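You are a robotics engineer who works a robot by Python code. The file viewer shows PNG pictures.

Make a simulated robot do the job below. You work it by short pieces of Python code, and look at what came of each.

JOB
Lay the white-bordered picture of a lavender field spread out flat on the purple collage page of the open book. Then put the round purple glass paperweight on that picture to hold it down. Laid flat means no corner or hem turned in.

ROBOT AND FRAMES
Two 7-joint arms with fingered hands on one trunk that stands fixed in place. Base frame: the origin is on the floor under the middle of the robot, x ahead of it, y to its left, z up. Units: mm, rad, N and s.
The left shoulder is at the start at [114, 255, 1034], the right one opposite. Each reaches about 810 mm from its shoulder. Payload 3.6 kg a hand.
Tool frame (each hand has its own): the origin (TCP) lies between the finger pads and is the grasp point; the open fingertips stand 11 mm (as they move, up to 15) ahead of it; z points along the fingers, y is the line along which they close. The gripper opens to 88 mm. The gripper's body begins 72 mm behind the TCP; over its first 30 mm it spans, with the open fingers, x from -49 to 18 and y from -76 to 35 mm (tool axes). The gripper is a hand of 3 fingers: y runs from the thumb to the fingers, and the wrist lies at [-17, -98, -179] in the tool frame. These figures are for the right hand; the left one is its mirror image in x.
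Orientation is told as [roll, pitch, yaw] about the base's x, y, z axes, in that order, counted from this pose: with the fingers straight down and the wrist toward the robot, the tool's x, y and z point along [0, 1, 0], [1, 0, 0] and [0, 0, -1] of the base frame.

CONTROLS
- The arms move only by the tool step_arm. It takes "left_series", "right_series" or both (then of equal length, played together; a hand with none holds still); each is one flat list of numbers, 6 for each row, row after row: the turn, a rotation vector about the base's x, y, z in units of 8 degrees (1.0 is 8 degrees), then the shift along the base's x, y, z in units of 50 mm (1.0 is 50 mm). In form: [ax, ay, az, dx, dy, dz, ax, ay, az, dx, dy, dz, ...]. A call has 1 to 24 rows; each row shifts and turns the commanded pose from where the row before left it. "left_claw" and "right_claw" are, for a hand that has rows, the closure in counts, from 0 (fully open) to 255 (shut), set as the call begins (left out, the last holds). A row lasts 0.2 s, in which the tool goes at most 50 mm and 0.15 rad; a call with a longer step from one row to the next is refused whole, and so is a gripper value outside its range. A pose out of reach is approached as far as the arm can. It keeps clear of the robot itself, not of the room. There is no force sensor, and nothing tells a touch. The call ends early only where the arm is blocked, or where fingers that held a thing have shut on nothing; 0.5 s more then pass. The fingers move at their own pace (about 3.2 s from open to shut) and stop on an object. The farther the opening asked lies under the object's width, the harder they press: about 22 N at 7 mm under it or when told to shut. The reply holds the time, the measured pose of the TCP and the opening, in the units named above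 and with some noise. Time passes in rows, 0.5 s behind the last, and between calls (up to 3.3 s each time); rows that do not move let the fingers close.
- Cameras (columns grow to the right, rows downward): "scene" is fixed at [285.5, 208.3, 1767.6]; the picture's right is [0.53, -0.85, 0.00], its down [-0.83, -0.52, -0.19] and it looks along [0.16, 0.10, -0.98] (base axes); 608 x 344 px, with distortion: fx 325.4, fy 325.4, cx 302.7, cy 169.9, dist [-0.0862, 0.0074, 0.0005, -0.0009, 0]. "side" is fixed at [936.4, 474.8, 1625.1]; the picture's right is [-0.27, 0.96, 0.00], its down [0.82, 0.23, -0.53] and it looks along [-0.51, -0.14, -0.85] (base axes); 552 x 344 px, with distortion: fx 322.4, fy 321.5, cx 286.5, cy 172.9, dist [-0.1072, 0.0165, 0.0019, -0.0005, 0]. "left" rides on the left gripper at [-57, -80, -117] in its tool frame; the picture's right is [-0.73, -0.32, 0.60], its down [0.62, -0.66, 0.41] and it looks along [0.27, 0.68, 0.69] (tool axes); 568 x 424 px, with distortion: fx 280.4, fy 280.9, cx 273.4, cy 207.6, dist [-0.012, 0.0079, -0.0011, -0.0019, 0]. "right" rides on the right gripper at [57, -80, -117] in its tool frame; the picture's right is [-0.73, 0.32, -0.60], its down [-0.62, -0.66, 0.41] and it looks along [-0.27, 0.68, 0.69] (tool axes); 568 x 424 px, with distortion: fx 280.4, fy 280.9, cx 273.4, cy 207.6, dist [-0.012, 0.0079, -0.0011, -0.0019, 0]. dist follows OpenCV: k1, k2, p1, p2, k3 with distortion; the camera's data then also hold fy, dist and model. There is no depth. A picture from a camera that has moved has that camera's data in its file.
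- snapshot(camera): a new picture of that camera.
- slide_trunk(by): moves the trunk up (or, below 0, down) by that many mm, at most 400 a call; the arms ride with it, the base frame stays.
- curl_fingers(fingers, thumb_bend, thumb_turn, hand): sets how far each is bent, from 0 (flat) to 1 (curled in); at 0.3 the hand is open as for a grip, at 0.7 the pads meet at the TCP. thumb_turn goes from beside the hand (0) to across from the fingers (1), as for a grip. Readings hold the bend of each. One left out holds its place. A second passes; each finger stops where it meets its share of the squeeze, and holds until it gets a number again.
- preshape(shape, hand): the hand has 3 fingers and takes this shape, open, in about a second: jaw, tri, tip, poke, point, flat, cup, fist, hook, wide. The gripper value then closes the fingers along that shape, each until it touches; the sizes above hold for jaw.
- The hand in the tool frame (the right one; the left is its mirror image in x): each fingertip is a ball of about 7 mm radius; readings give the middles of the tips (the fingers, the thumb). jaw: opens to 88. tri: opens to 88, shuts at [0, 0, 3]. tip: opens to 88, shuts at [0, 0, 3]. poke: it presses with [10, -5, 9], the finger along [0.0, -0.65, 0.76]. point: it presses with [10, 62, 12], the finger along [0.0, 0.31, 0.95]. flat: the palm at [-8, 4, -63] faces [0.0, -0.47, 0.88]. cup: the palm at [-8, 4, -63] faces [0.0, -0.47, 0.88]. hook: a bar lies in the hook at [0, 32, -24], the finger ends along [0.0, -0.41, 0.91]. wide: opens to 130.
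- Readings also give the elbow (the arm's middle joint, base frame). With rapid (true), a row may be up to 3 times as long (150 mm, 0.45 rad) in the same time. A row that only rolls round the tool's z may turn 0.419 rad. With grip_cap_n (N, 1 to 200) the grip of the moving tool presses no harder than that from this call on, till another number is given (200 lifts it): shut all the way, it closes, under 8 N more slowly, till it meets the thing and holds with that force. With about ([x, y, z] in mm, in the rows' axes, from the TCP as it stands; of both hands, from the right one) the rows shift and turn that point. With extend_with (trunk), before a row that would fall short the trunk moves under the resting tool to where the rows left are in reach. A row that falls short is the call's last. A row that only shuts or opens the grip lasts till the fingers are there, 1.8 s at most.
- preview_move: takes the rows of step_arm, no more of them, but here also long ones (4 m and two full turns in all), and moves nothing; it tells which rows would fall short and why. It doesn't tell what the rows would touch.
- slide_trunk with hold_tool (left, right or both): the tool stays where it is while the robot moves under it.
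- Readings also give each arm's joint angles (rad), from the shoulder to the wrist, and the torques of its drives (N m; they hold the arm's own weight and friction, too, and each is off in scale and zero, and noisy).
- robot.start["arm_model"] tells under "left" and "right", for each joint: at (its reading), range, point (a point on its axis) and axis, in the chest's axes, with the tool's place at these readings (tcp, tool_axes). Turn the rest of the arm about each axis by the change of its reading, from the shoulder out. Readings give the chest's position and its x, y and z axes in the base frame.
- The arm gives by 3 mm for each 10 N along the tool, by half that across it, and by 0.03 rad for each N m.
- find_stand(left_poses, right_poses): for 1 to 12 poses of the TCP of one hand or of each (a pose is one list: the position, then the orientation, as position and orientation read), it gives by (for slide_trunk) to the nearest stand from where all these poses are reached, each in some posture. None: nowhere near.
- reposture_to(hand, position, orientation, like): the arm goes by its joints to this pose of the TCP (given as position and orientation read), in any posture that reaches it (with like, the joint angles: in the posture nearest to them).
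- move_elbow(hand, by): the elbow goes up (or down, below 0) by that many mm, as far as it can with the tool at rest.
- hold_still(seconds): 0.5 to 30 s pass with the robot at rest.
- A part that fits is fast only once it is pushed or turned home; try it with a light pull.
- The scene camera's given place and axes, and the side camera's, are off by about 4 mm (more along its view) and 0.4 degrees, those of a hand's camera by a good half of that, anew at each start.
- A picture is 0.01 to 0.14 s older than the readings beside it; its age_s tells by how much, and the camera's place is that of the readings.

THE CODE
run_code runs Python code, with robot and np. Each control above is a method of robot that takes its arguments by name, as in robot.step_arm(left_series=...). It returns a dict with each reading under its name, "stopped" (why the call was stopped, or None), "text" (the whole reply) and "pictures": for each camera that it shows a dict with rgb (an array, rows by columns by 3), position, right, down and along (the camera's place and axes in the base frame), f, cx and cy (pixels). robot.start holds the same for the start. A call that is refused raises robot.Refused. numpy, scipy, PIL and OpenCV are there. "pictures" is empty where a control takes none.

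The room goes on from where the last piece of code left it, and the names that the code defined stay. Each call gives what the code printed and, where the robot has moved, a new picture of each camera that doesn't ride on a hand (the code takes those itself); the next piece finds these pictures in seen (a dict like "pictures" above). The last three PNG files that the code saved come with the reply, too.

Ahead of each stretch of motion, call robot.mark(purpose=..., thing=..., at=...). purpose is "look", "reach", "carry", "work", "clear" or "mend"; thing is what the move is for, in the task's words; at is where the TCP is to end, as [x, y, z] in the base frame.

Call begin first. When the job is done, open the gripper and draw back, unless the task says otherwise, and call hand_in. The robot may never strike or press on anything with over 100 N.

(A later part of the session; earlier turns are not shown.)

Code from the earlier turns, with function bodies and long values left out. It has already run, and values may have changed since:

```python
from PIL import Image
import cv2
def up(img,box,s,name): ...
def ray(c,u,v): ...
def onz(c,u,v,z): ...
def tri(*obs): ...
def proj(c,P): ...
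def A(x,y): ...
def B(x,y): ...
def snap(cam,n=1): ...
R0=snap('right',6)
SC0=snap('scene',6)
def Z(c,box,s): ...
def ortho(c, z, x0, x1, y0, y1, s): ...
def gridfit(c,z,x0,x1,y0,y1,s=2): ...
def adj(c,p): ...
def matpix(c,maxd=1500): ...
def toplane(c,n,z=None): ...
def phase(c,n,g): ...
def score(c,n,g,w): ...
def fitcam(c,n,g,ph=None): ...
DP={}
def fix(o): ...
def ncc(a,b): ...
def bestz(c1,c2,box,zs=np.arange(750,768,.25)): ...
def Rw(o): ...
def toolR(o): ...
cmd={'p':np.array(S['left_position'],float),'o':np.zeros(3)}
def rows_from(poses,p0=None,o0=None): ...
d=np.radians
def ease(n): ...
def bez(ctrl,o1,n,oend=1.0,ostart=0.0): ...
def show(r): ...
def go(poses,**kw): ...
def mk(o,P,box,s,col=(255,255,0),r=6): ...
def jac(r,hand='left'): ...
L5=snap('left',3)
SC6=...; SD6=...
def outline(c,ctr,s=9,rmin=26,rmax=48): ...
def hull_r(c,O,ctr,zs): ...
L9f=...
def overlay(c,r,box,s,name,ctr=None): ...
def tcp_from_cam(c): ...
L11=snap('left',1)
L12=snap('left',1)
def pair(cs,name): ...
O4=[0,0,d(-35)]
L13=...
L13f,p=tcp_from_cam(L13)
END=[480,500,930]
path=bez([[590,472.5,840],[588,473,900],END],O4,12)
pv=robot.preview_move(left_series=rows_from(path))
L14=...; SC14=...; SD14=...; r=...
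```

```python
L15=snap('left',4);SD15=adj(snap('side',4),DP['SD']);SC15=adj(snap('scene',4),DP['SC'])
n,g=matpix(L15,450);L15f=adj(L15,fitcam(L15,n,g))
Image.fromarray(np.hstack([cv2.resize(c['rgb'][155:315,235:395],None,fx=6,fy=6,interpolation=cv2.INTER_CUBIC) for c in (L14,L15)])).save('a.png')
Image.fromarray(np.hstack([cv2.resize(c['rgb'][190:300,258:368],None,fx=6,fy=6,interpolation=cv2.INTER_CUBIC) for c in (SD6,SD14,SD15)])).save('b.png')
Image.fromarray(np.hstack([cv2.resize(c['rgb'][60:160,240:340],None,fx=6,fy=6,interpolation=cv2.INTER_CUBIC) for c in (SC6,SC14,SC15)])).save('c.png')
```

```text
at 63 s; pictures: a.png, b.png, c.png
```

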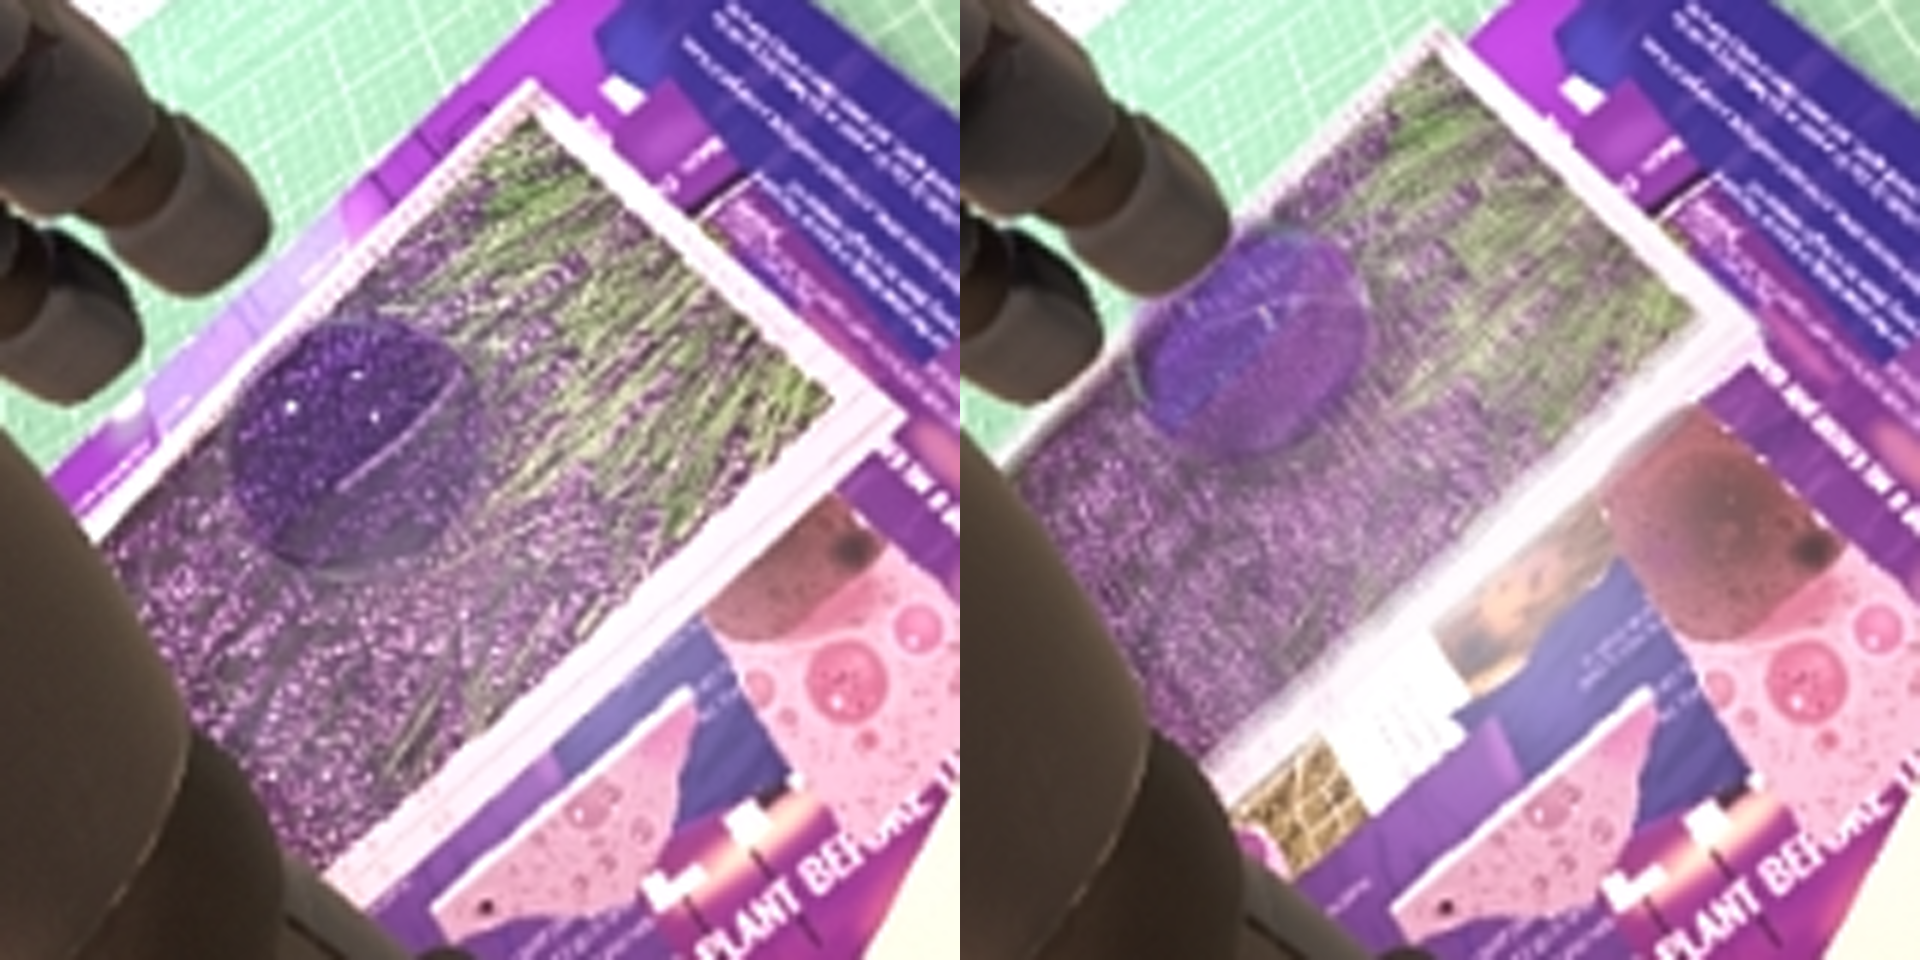

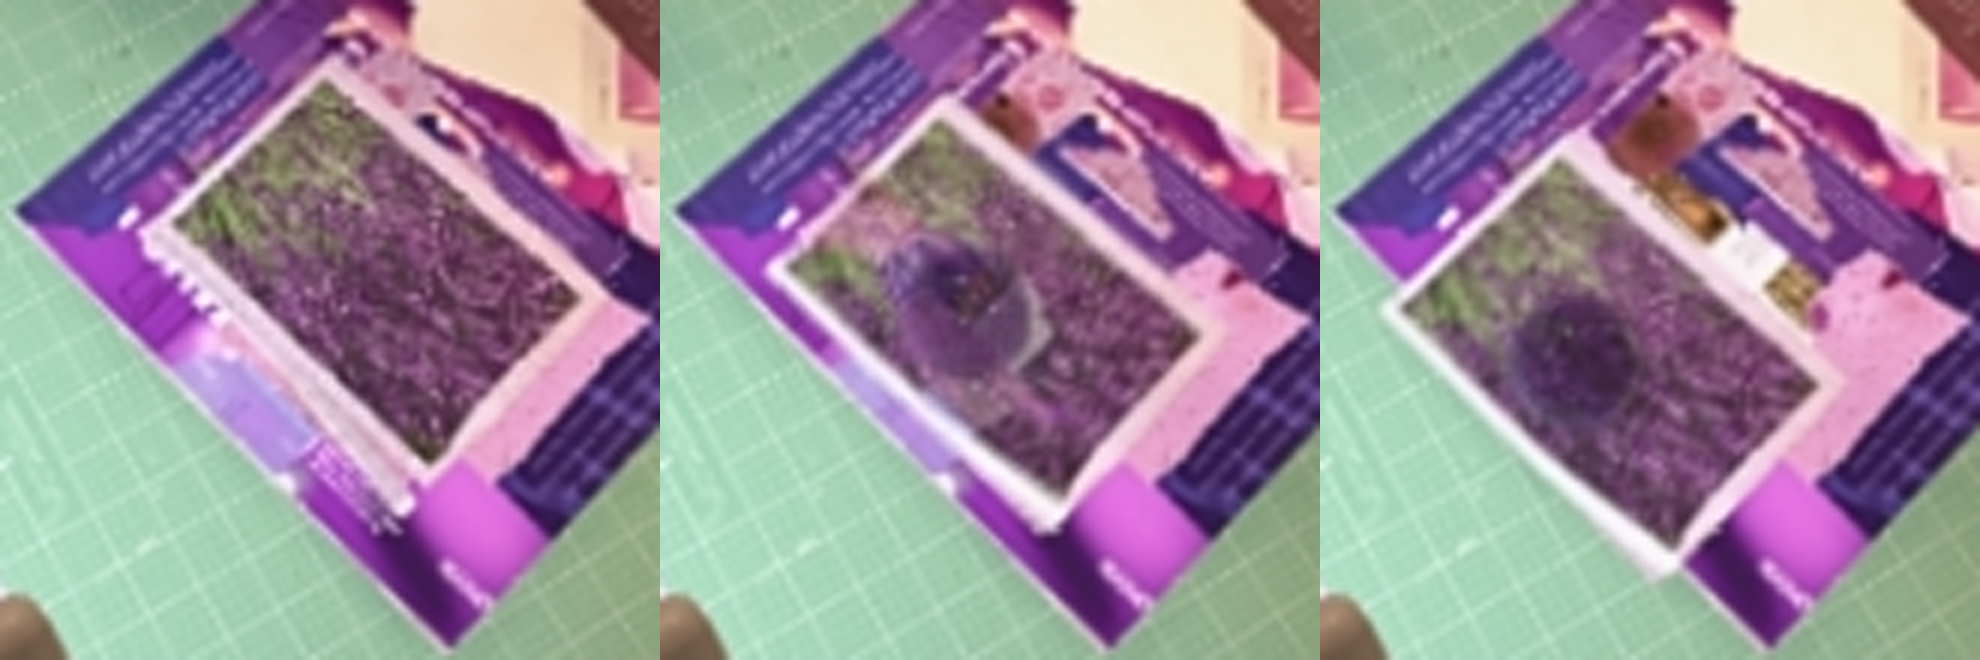

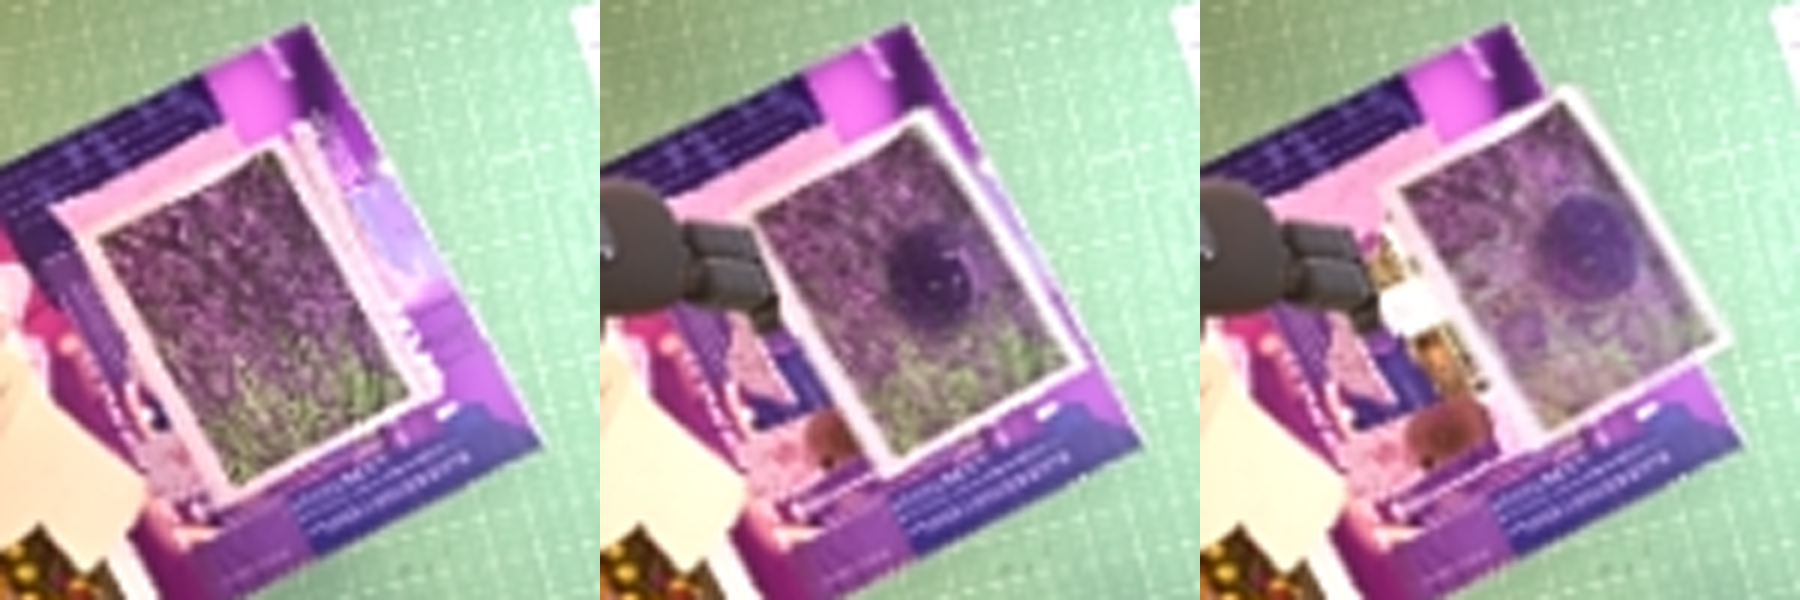

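```python
La=snap('left',1);SDa=adj(snap('side',1),DP['SD']);Lb=snap('left',1);SCa=adj(snap('scene',1),DP['SC']);Ra=adj(snap('right',1),DP['R'])
def strip_(cs,box,s,name):
    Image.fromarray(np.hstack([cv2.resize(c['rgb'][box[1]:box[3],box[0]:box[2]],None,fx=s,fy=s,interpolation=cv2.INTER_CUBIC) for c in cs])).save(name)
strip_((La,Lb),(240,140,380,280),6,'a.png')
Image.fromarray(np.hstack([cv2.resize(im,None,fx=8,fy=8,interpolation=cv2.INTER_CUBIC) for im in (SDa['rgb'][210:310,245:345],SCa['rgb'][55:155,260:360])])).save('b.png')
strip_((R0,Ra),(0,0,130,130),6,'c.png')
```

```text
at 70 s; pictures: a.png, b.png, c.png
```

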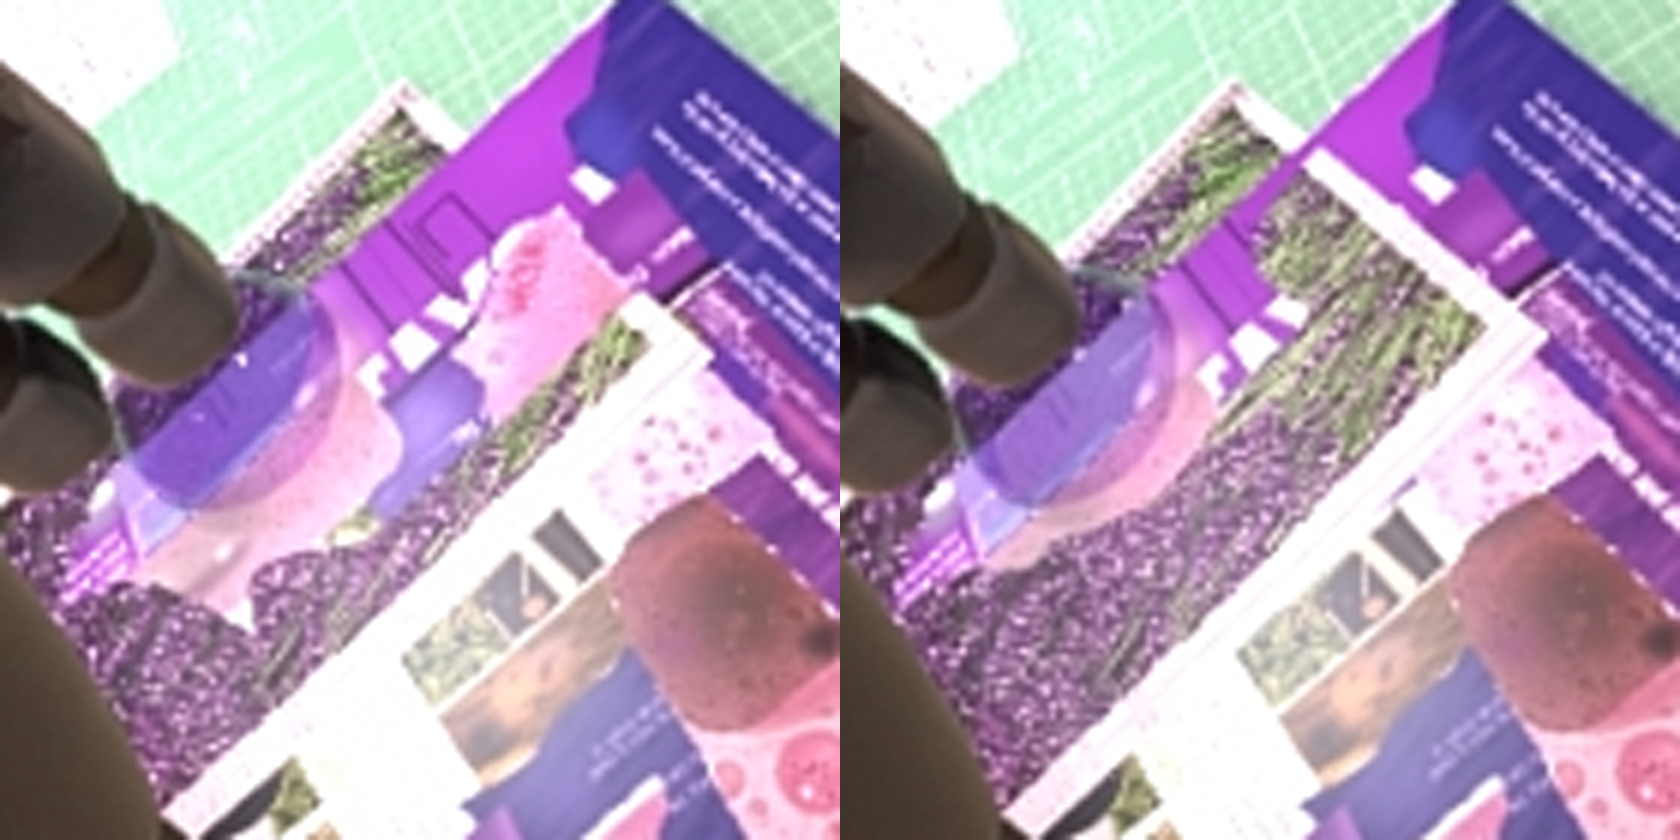

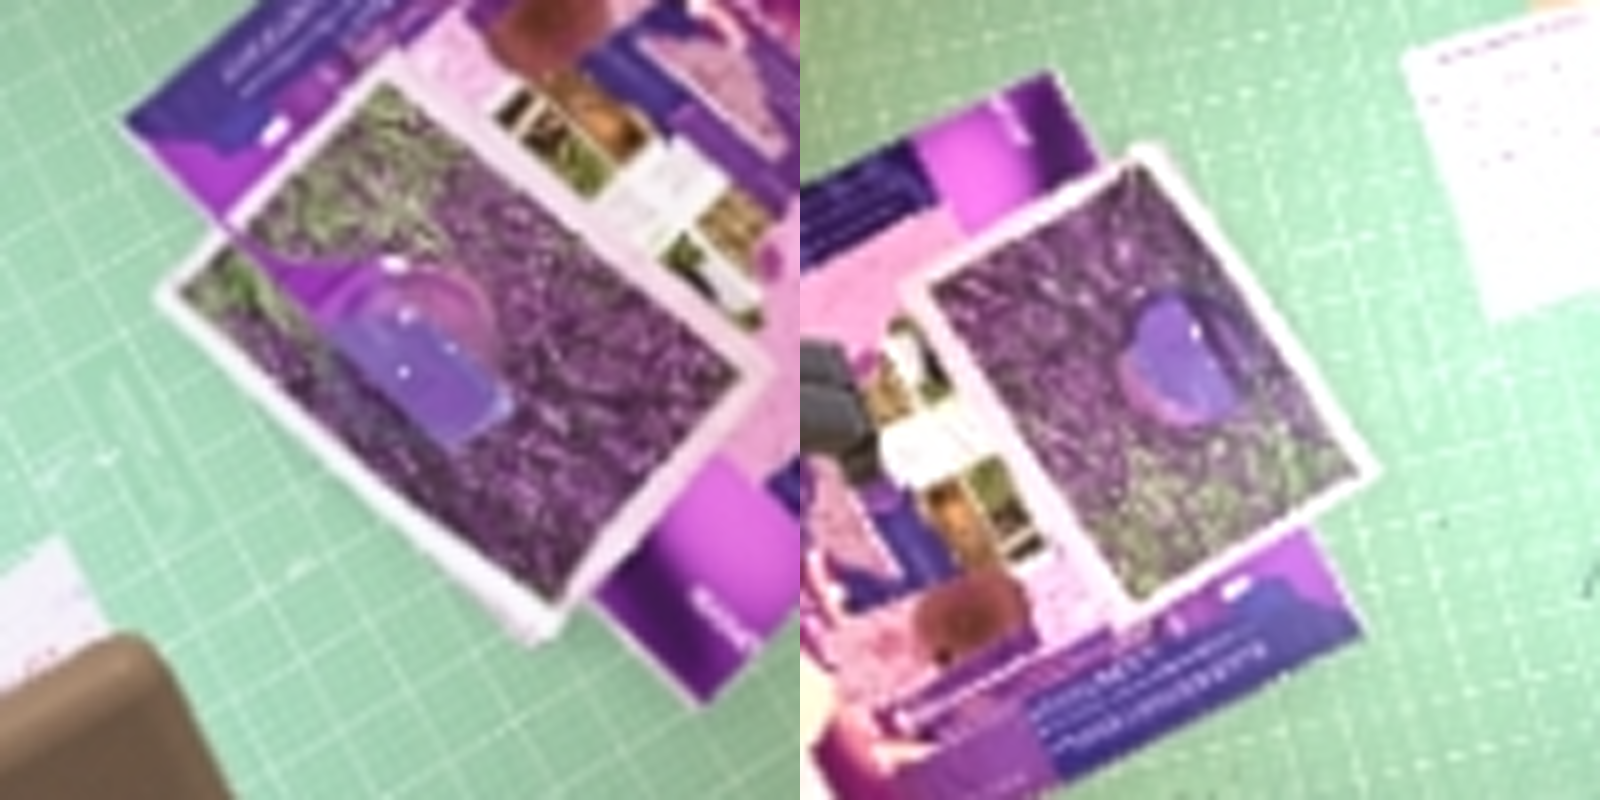

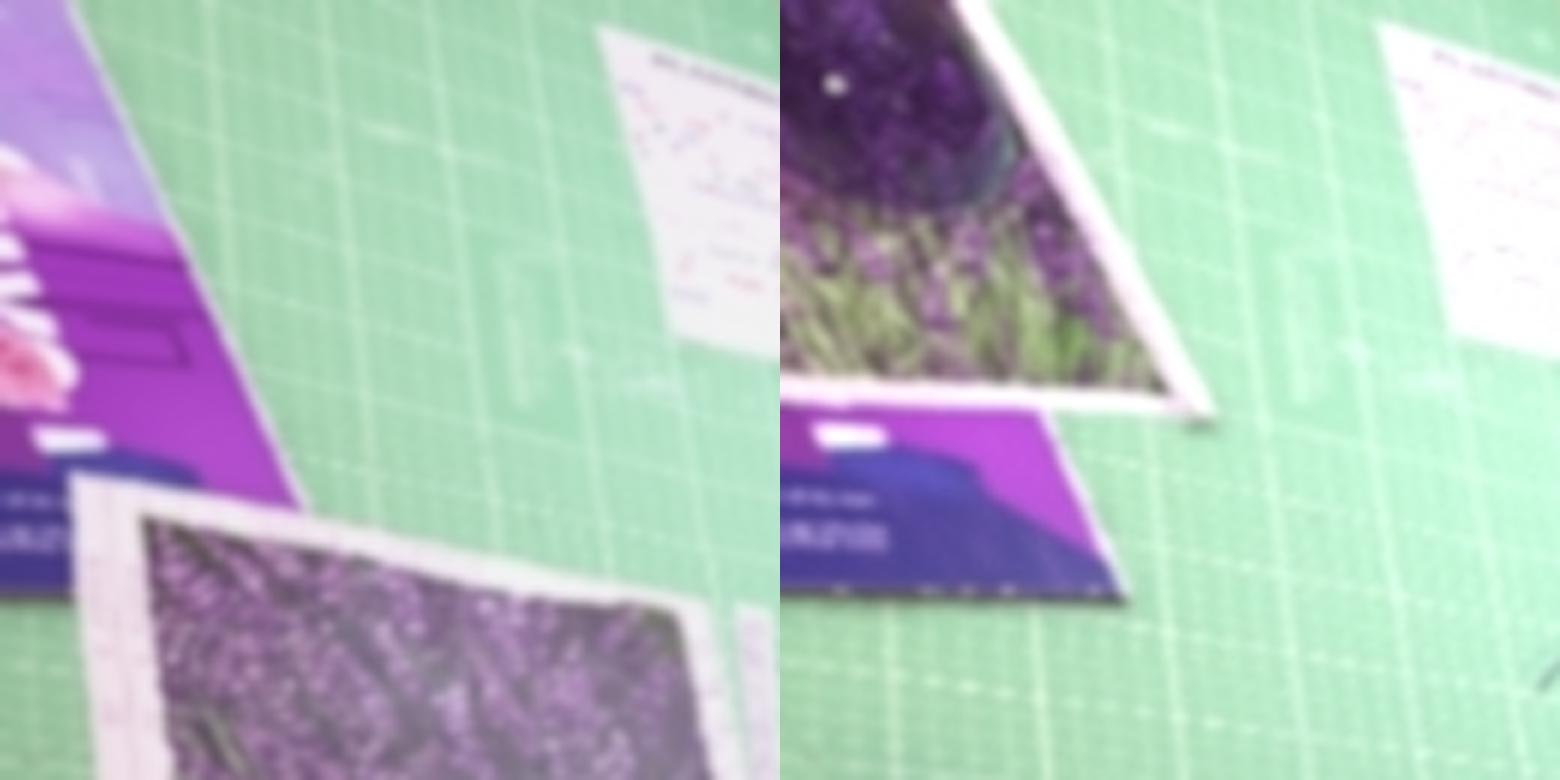

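```python
pw=onz(SCa,308.6,98.9,765);print(pw,onz(SC15,240+387/6-.4,60+247/6-.4,765),onz(SC14,240+335/6-.4,60+275/6-.4,765))
O5=[0,0,d(-30)]
T=[pw[0]+4,pw[1]-3,815]
path=bez([[T[0]-30,T[1]+10,890],T],O5,9)
pv=robot.preview_move(left_series=rows_from(path+[([T[0]+15,T[1]-9,767],O5)]));print(pv['text'])
if pv['text'].startswith('every'):
    robot.mark(purpose='mend',thing='round purple glass paperweight',at=[round(T[0]),round(T[1]),769])
    r=go(path)
    Lc=snap('left',1);SDc=adj(snap('side',1),DP['SD']);Ld=snap('left',1)
    up(Ld['rgb'],(0,0,568,424),2,'a.png')
    bq=(600,740,360,500)
    Image.fromarray(np.hstack([ortho(c,757,*bq,6) for c in (Lc,Ld)])).save('b.png')
up(L13['rgb'],(270,95,390,205),9,'c.png')
```

```text
[672.5 422.2 765. ] [659.  431.3 765. ] [630.  446.7 765. ]
every row is in reach
left fingertips at the last pose, as now bent (base frame): [[730.0, 375.0, 764.0], [740.0, 392.0, 764.0], [646.0, 434.0, 767.0]]
stopped None t 76.1 cmd [676.5 419.2 815. ] [0.0, 0.0, -0.524]
   left_position [677.7, 416.6, 815.0]
   left_orientation [-0.003, 0.001, -0.521]
   left_gripper_width 83.2
   left_bend [0.3, 0.34, 0.97]
   left_fingertips [[-9.5, 51.3, 4.1], [9.9, 50.5, 4.3], [-1.2, -52.5, 0.8]]
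   left_joint angles [-0.974, 2.248, 0.798, 1.164, 2.391, -0.654, -0.661]
   left_joint torques [13.26, 3.52, 4.86, -2.3, 0.27, 0.24, -0.01]
   left_elbow [321.0, 484.6, 1084.8]
   chest position [100.4, 2.3, 1036.9]
at 78 s; pictures: scene, side, a.png, b.png, c.png
```

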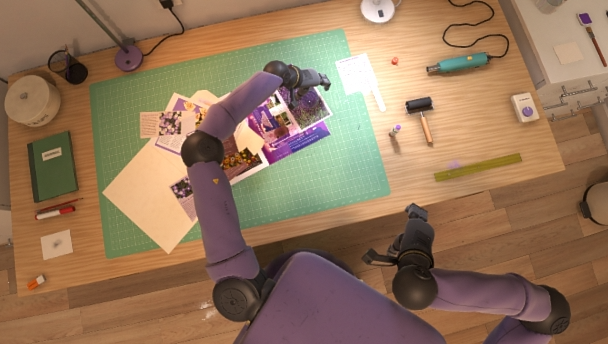

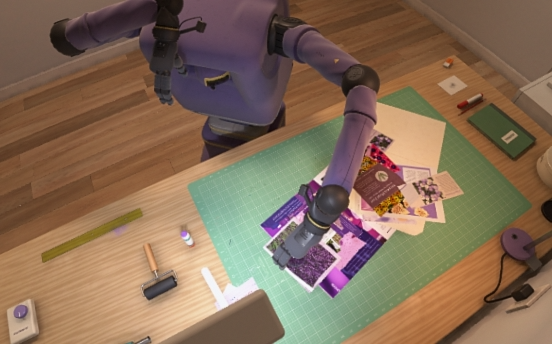

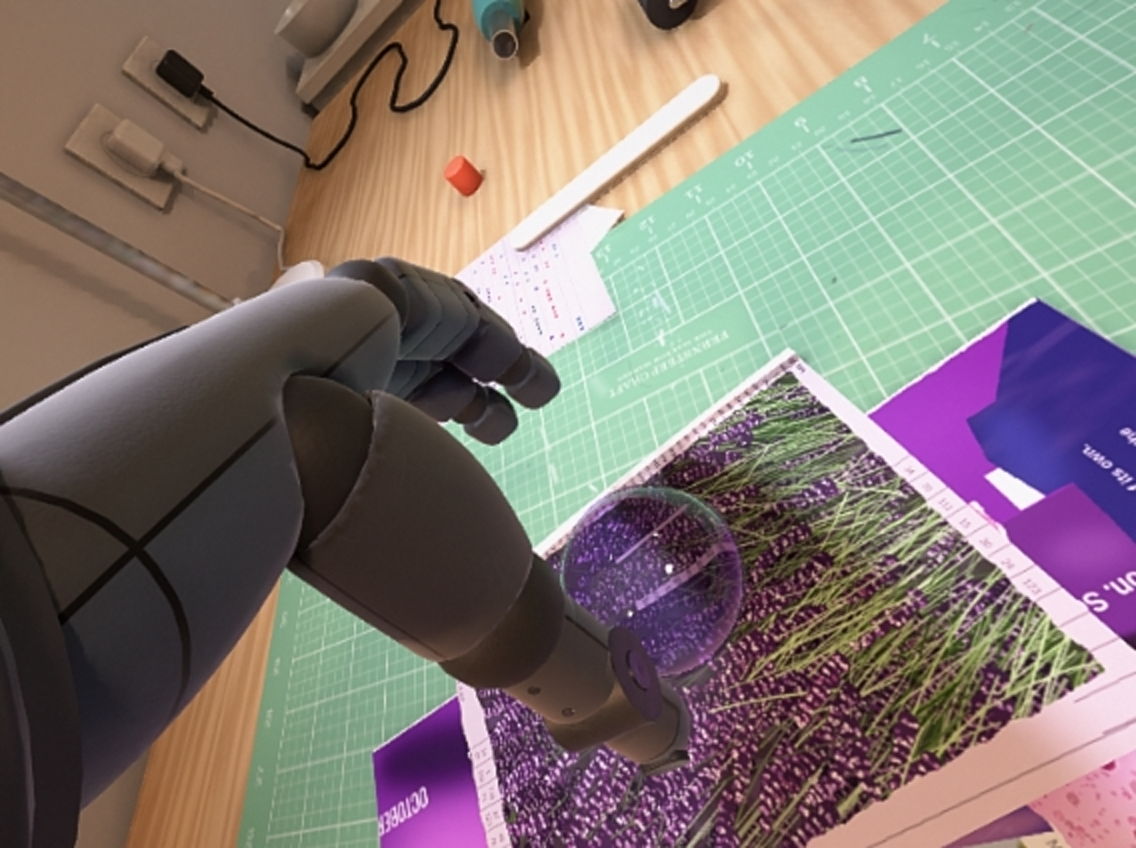

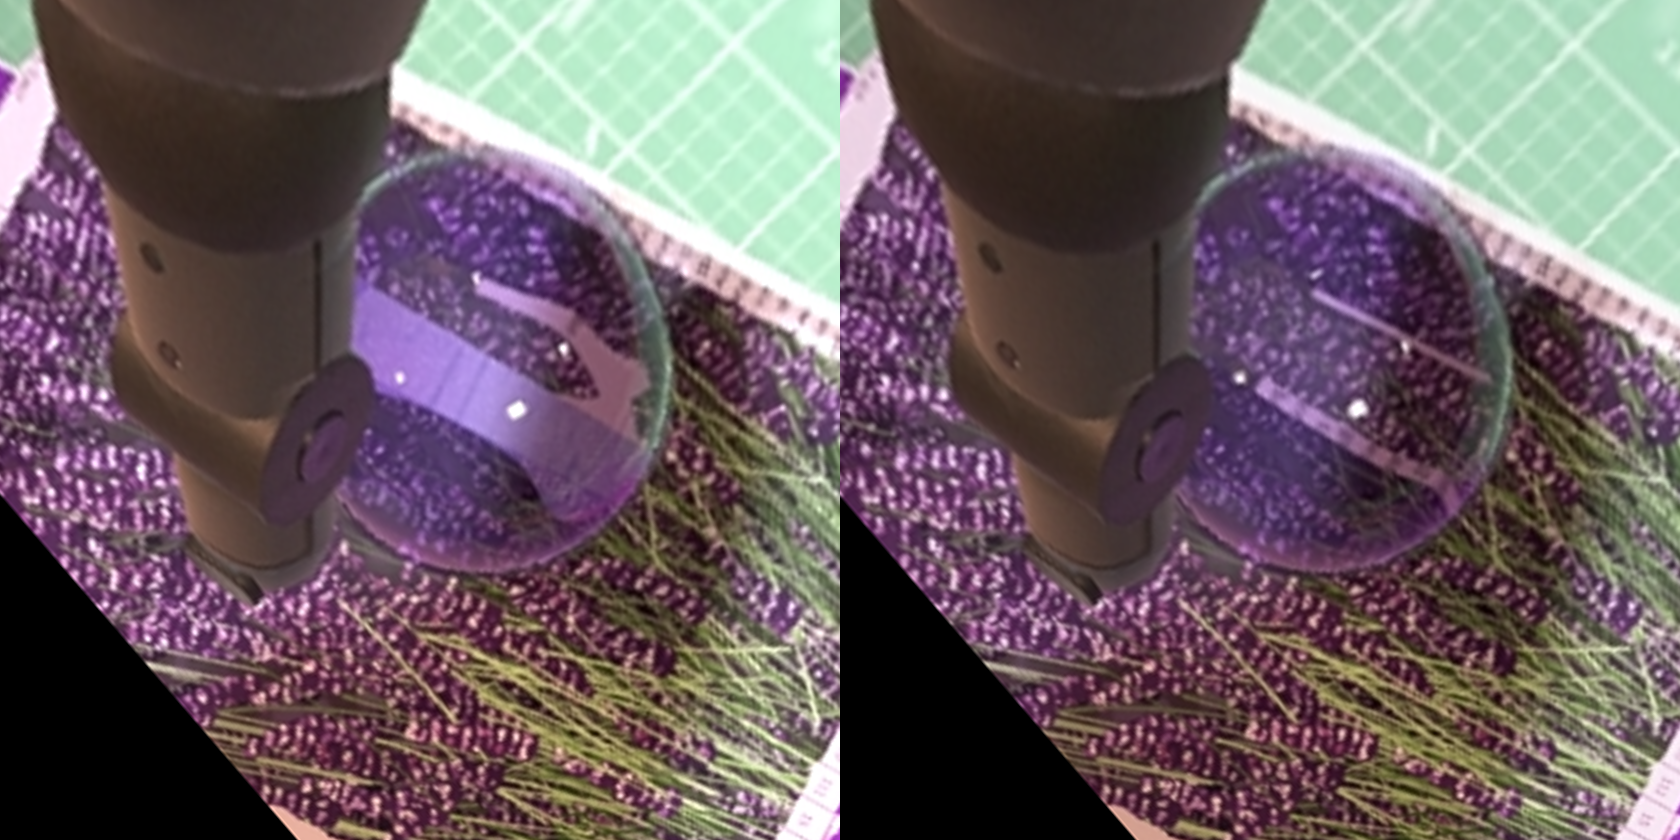

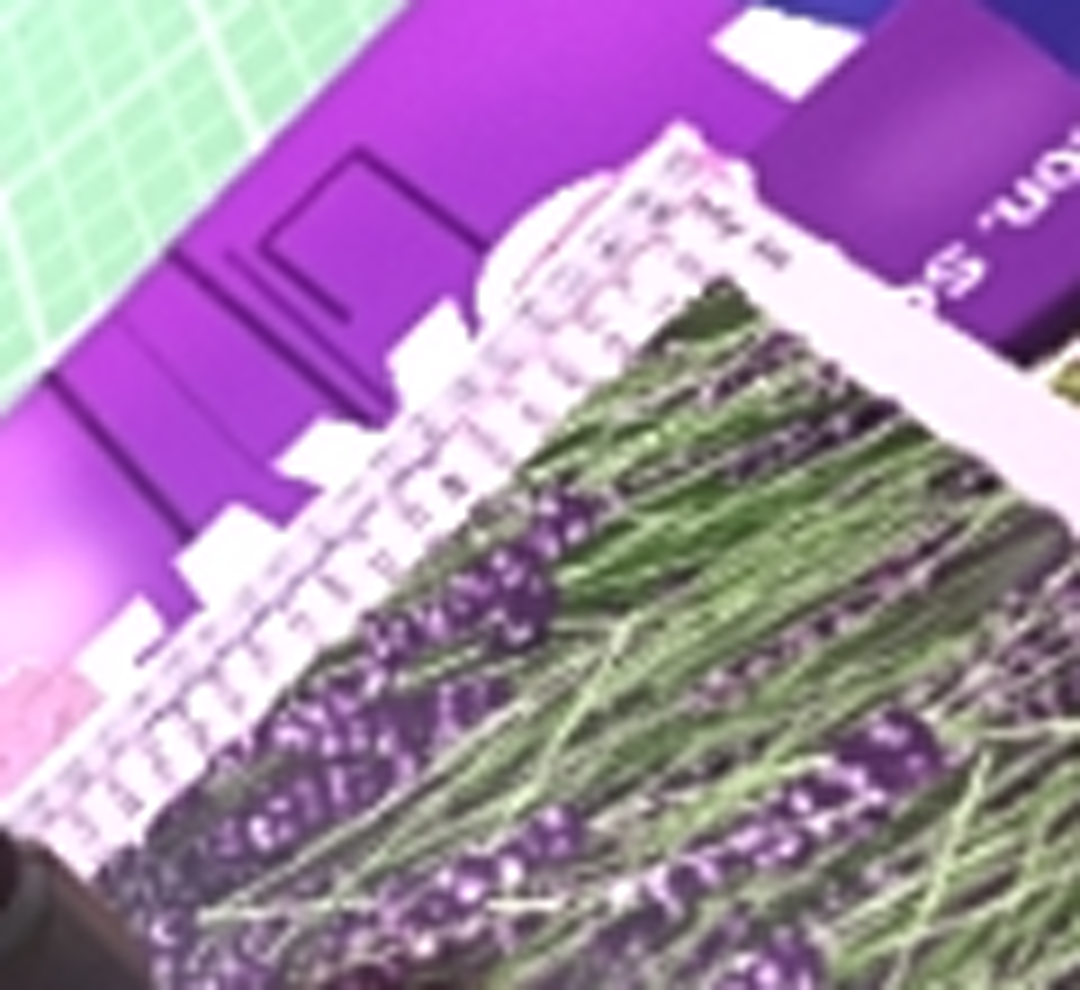

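```python
Le=snap('left',3);Re=adj(snap('right',2),DP['R']);SDe=adj(snap('side',2),DP['SD'])
up(Le['rgb'],(255,160,425,290),8,'a.png')
up(Re['rgb'],(0,0,110,100),9,'b.png')
Image.fromarray(np.hstack([cv2.resize(c['rgb'][225:300,255:335],None,fx=7,fy=7,interpolation=cv2.INTER_CUBIC) for c in (SD14,SD15,SDe)])).save('c.png')
Lef,p=tcp_from_cam(Le);print(p)
```

```text
[675.4 421.1 814.9]
at 86 s; pictures: a.png, b.png, c.png
```

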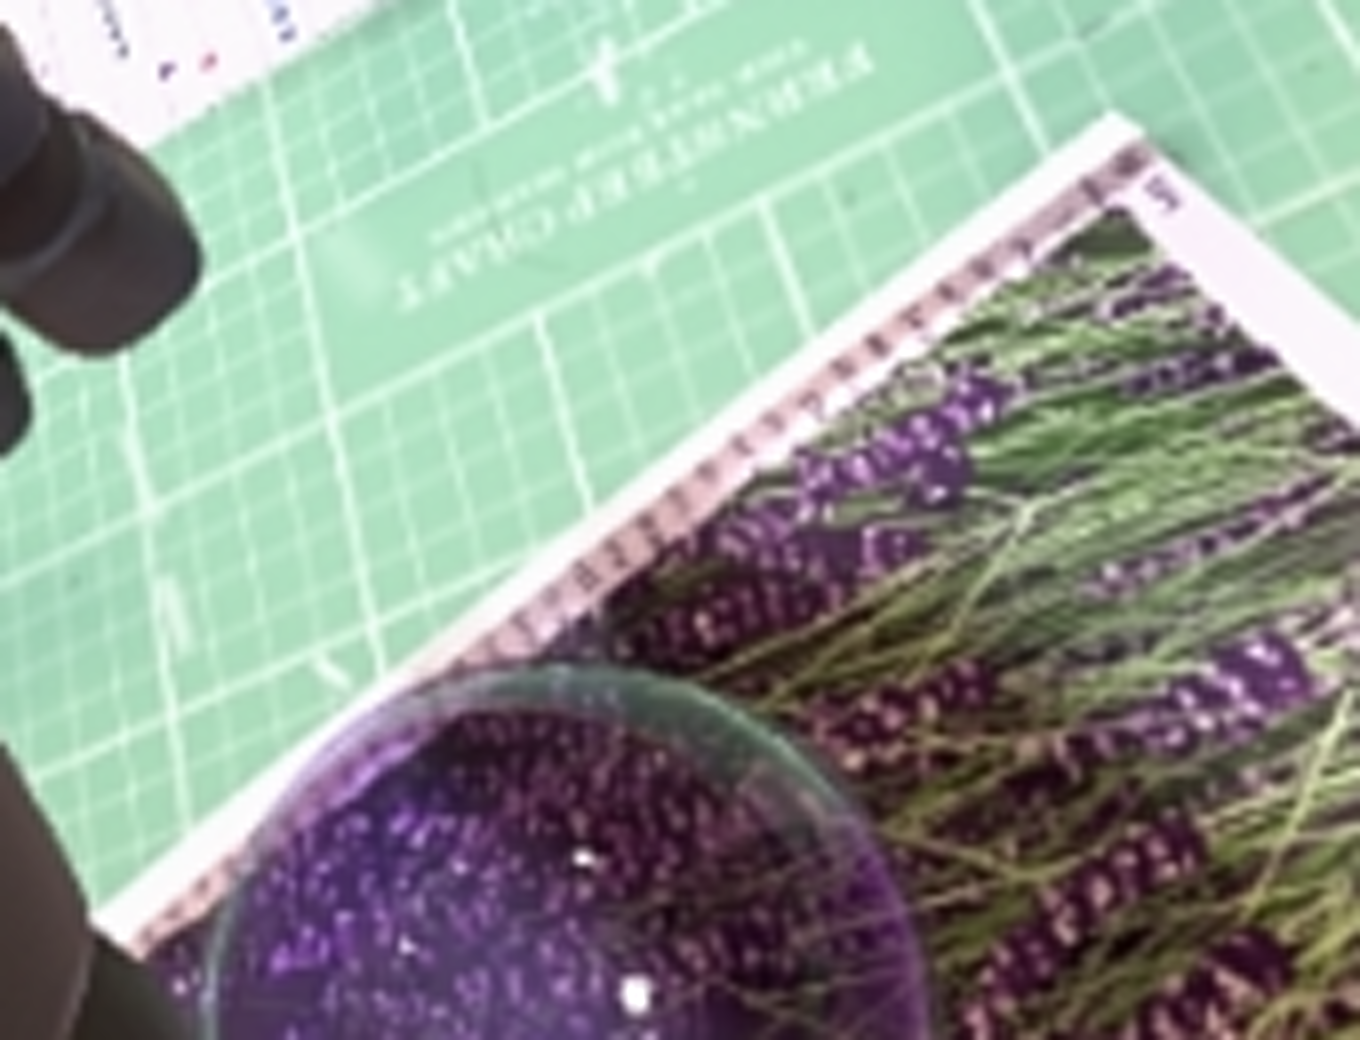

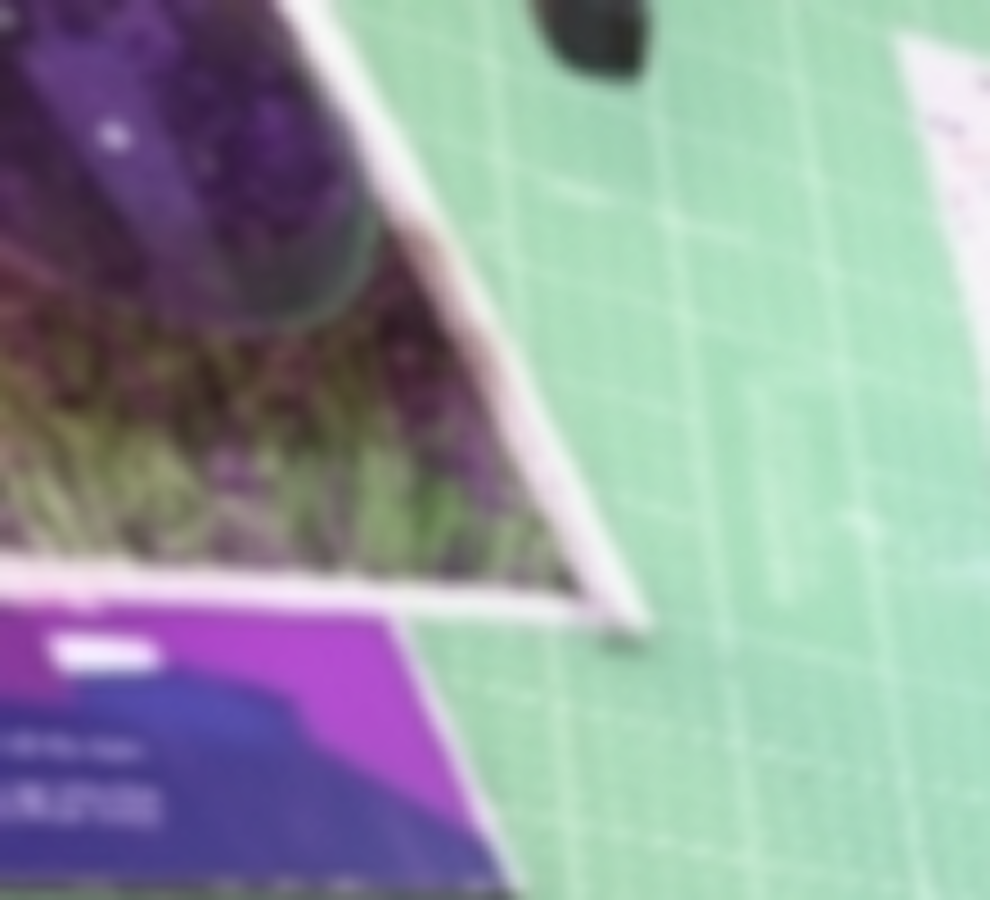

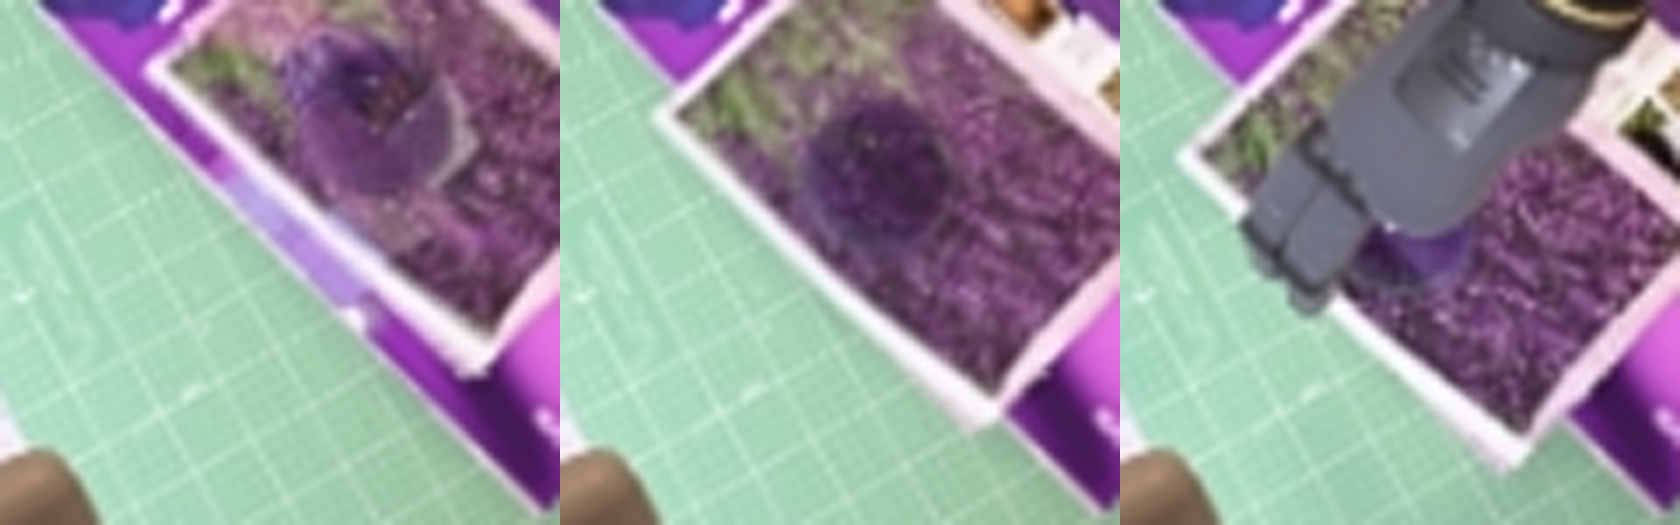

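```python
Lz=Z(Lef,(255,160),8);Rz=Z(Re,(0,0),9);Sz=lambda x,y:Z(SDe,(255,225),7)(x-1120,y)
ea=np.array([.5,.866,0]);eb=np.array([-.866,.5,0]);NRb=np.array([609,302,0])
def ab(P): return np.array([(P-NRb)@ea,(P-NRb)@eb,P[2]])
for n,o in {'inner':[Lz(1120,205),Rz(583,597),Sz(1196,156)],'white corner':[Lz(1110,111),Rz(655,628),Sz(1176,154)],'border corner':[Lz(1148,141),Rz(622,630)],'border corner2':[Lz(1148,141),Rz(635,648)]}.items():
    p,e=tri(*o);print(n,ab(p),e,ab(tri(*o[:2])[0]))
def orthoab(c,z,a0,a1,b0,b1,s):
    c=dict(c);M=np.stack([ea,eb,[0,0,1]])
    c['position']=M@(c['position']-NRb)
    for k in ('right','down','along'):c[k]=M@c[k]
    return ortho(c,z,a0,a1,b0,b1,s)
Image.fromarray(np.hstack([orthoab(c,755,35,245,-60,0,5) for c in (Lef,Re,SDe,SDa,SCa)])).save('a.png')
Image.fromarray(np.hstack([orthoab(c,757,35,245,25,85,5) for c in (L13f,adj(L5,DP['L']),SD6,SC6)]+[orthoab(adj(L14,DP['L']),757,35,245,0,60,5)])).save('b.png')
for c in (Lef,Re,SDe,SCa):print(ab(c['position']))
```

```text
inner [ 60.1 -32.9 755.4] [0.7, 1.1, 1.2] [ 59.7 -31.6 756.8]
white corner [ 54.5 -39.9 756.9] [0.3, 0.6, 0.4] [ 54.7 -40.4 756.2]
border corner [ 54.3 -35.5 755.9] [0.0, 0.0] [ 54.3 -35.5 755.9]
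border corner2 [ 53.8 -37.7 752.5] [0.1, 0.1] [ 53.8 -37.7 752.5]
[ 79.7  81.6 932.5]
[-328.5  128.7 1162. ]
[ 312.6 -197.1 1621.9]
[-238.5  227.  1768.7]
at 86 s; pictures: a.png, b.png
```

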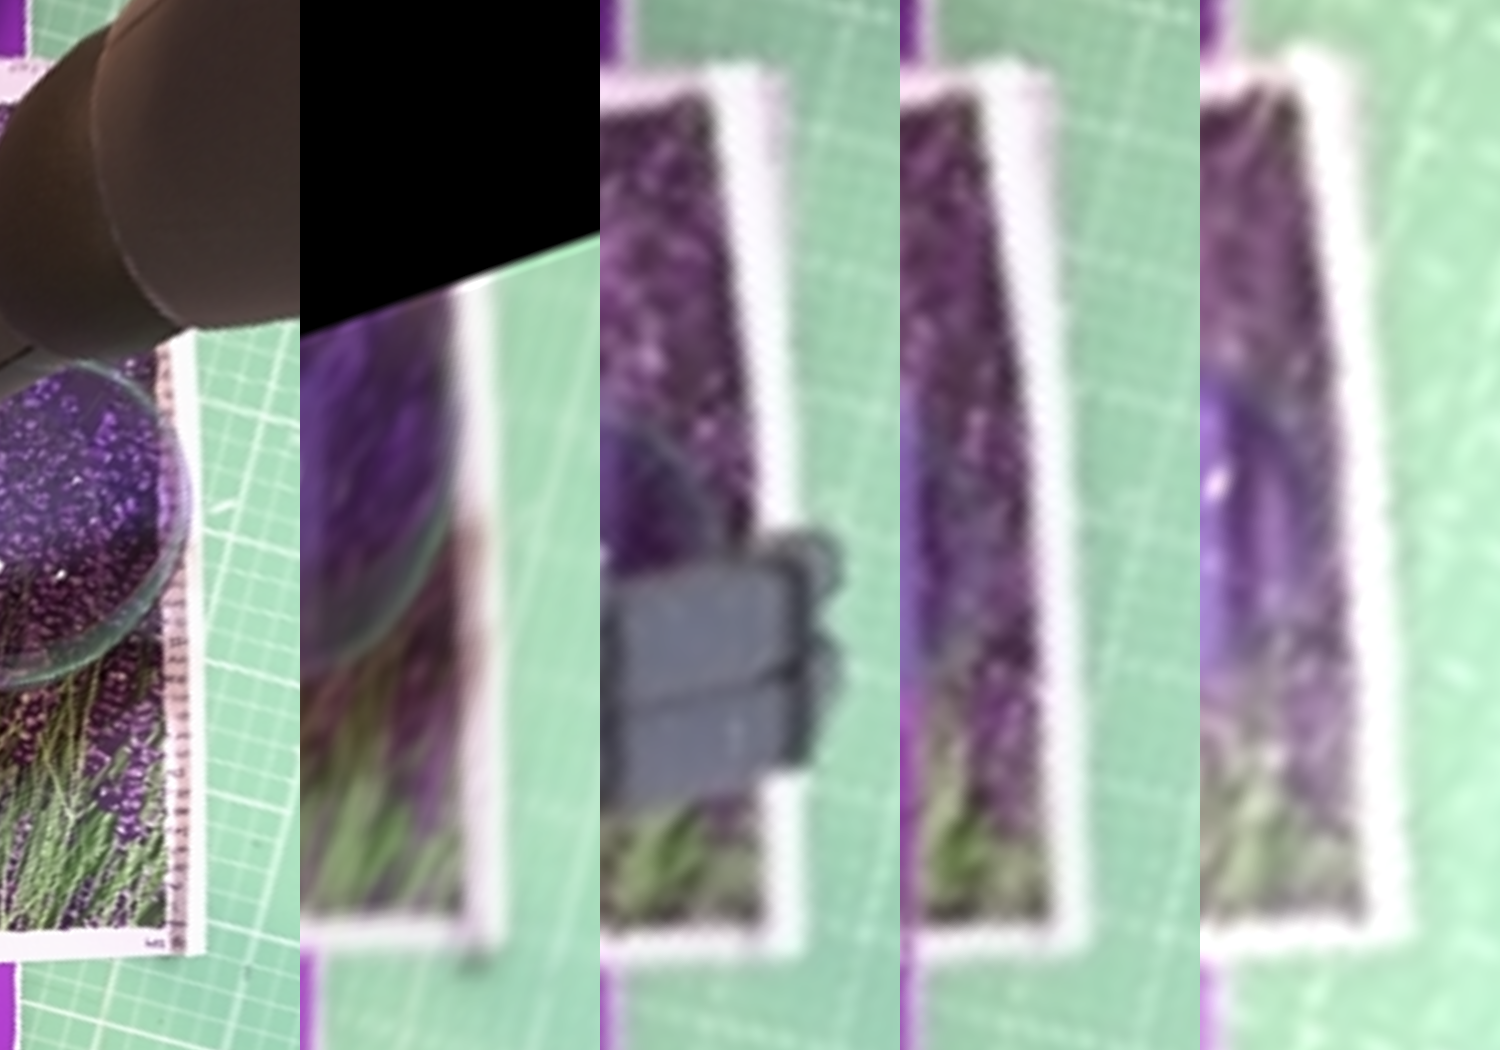

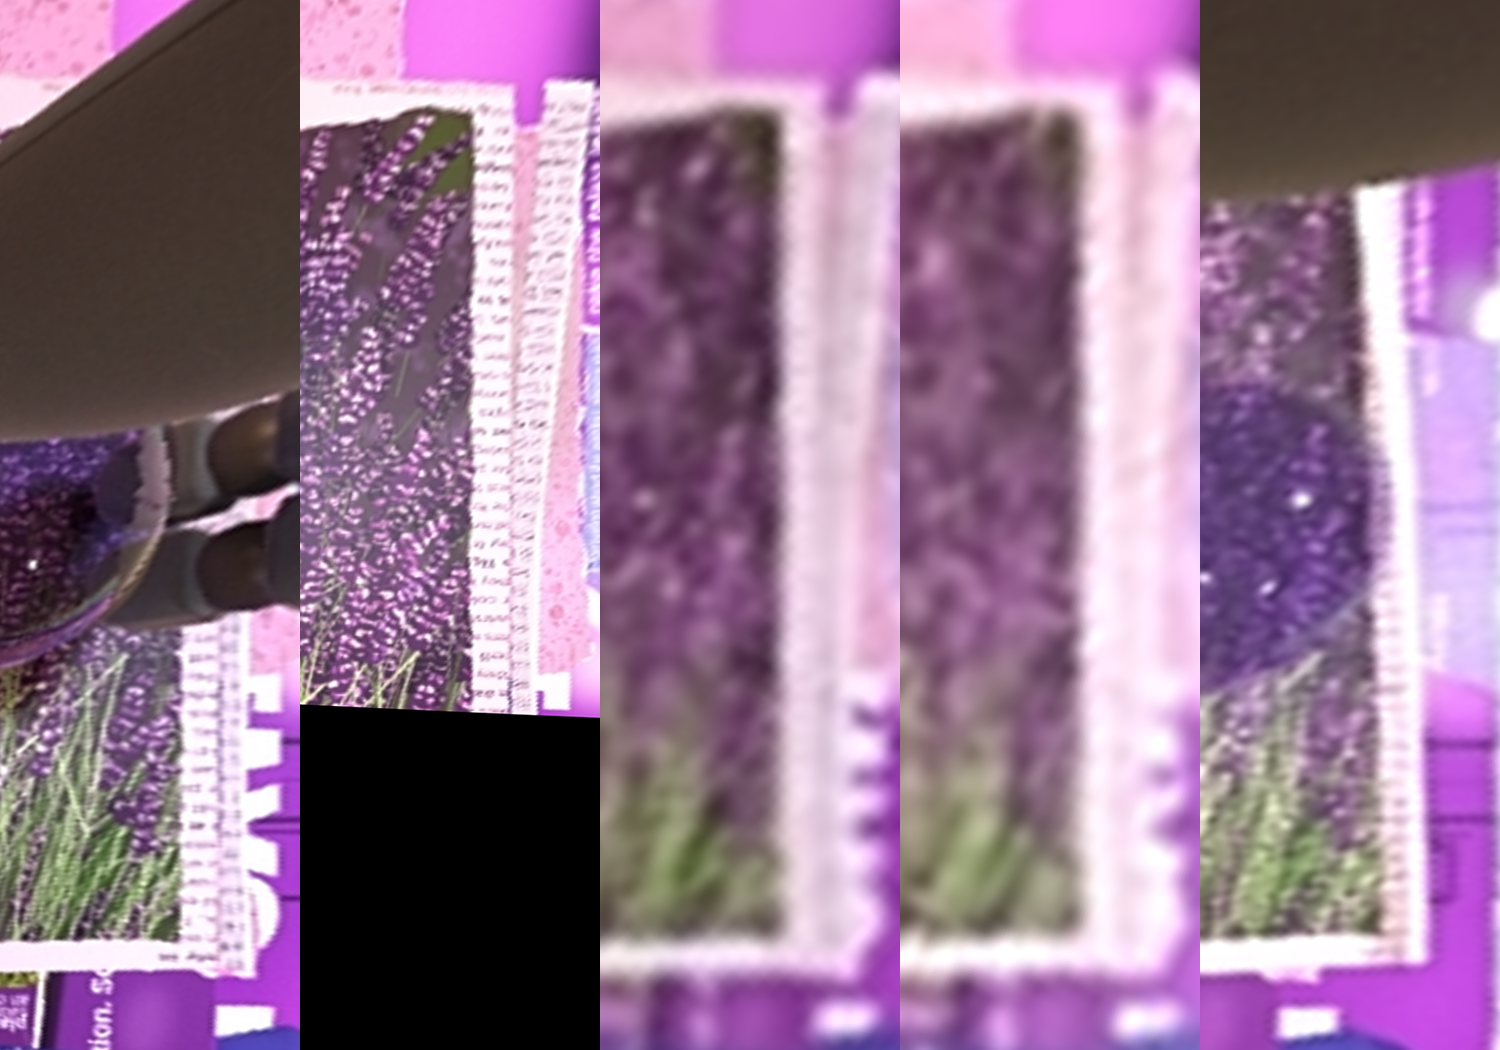

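```python
PROF=[(28.3,0),(29.5,2),(29.9,8),(29.7,12),(28.6,16),(27,20),(24.4,24),(21,28),(16,31.5),(9,34)]
def sil(c,ctr):
    a=np.radians(np.arange(0,360,5));P=np.vstack([np.c_[ctr[0]+r_*np.cos(a),ctr[1]+r_*np.sin(a),np.full(len(a),ctr[2]+z)] for r_,z in PROF])
    return cv2.convexHull(proj(c,P).astype(np.float32))[:,0]
def silimg(c,ctr,s=7,h=62):
    u,v=np.round(proj(c,np.array(ctr)+[0,0,10])[0]).astype(int);box=(max(u-h,0),max(v-h,0))
    im=cv2.resize(c['rgb'][box[1]:box[1]+2*h,box[0]:box[0]+2*h],None,fx=s,fy=s,interpolation=cv2.INTER_CUBIC)
    for p in sil(c,ctr)[::2]: cv2.circle(im,(int((p[0]+.5-box[0])*s),int((p[1]+.5-box[1])*s)),1,(255,255,0),2)
    return im
Image.fromarray(np.hstack([silimg(L9f,(438.8,214.8,753)),silimg(Lef,(671.5,423.0,756.8))])).save('a.png')
```

```text
at 86 s; pictures: a.png
```

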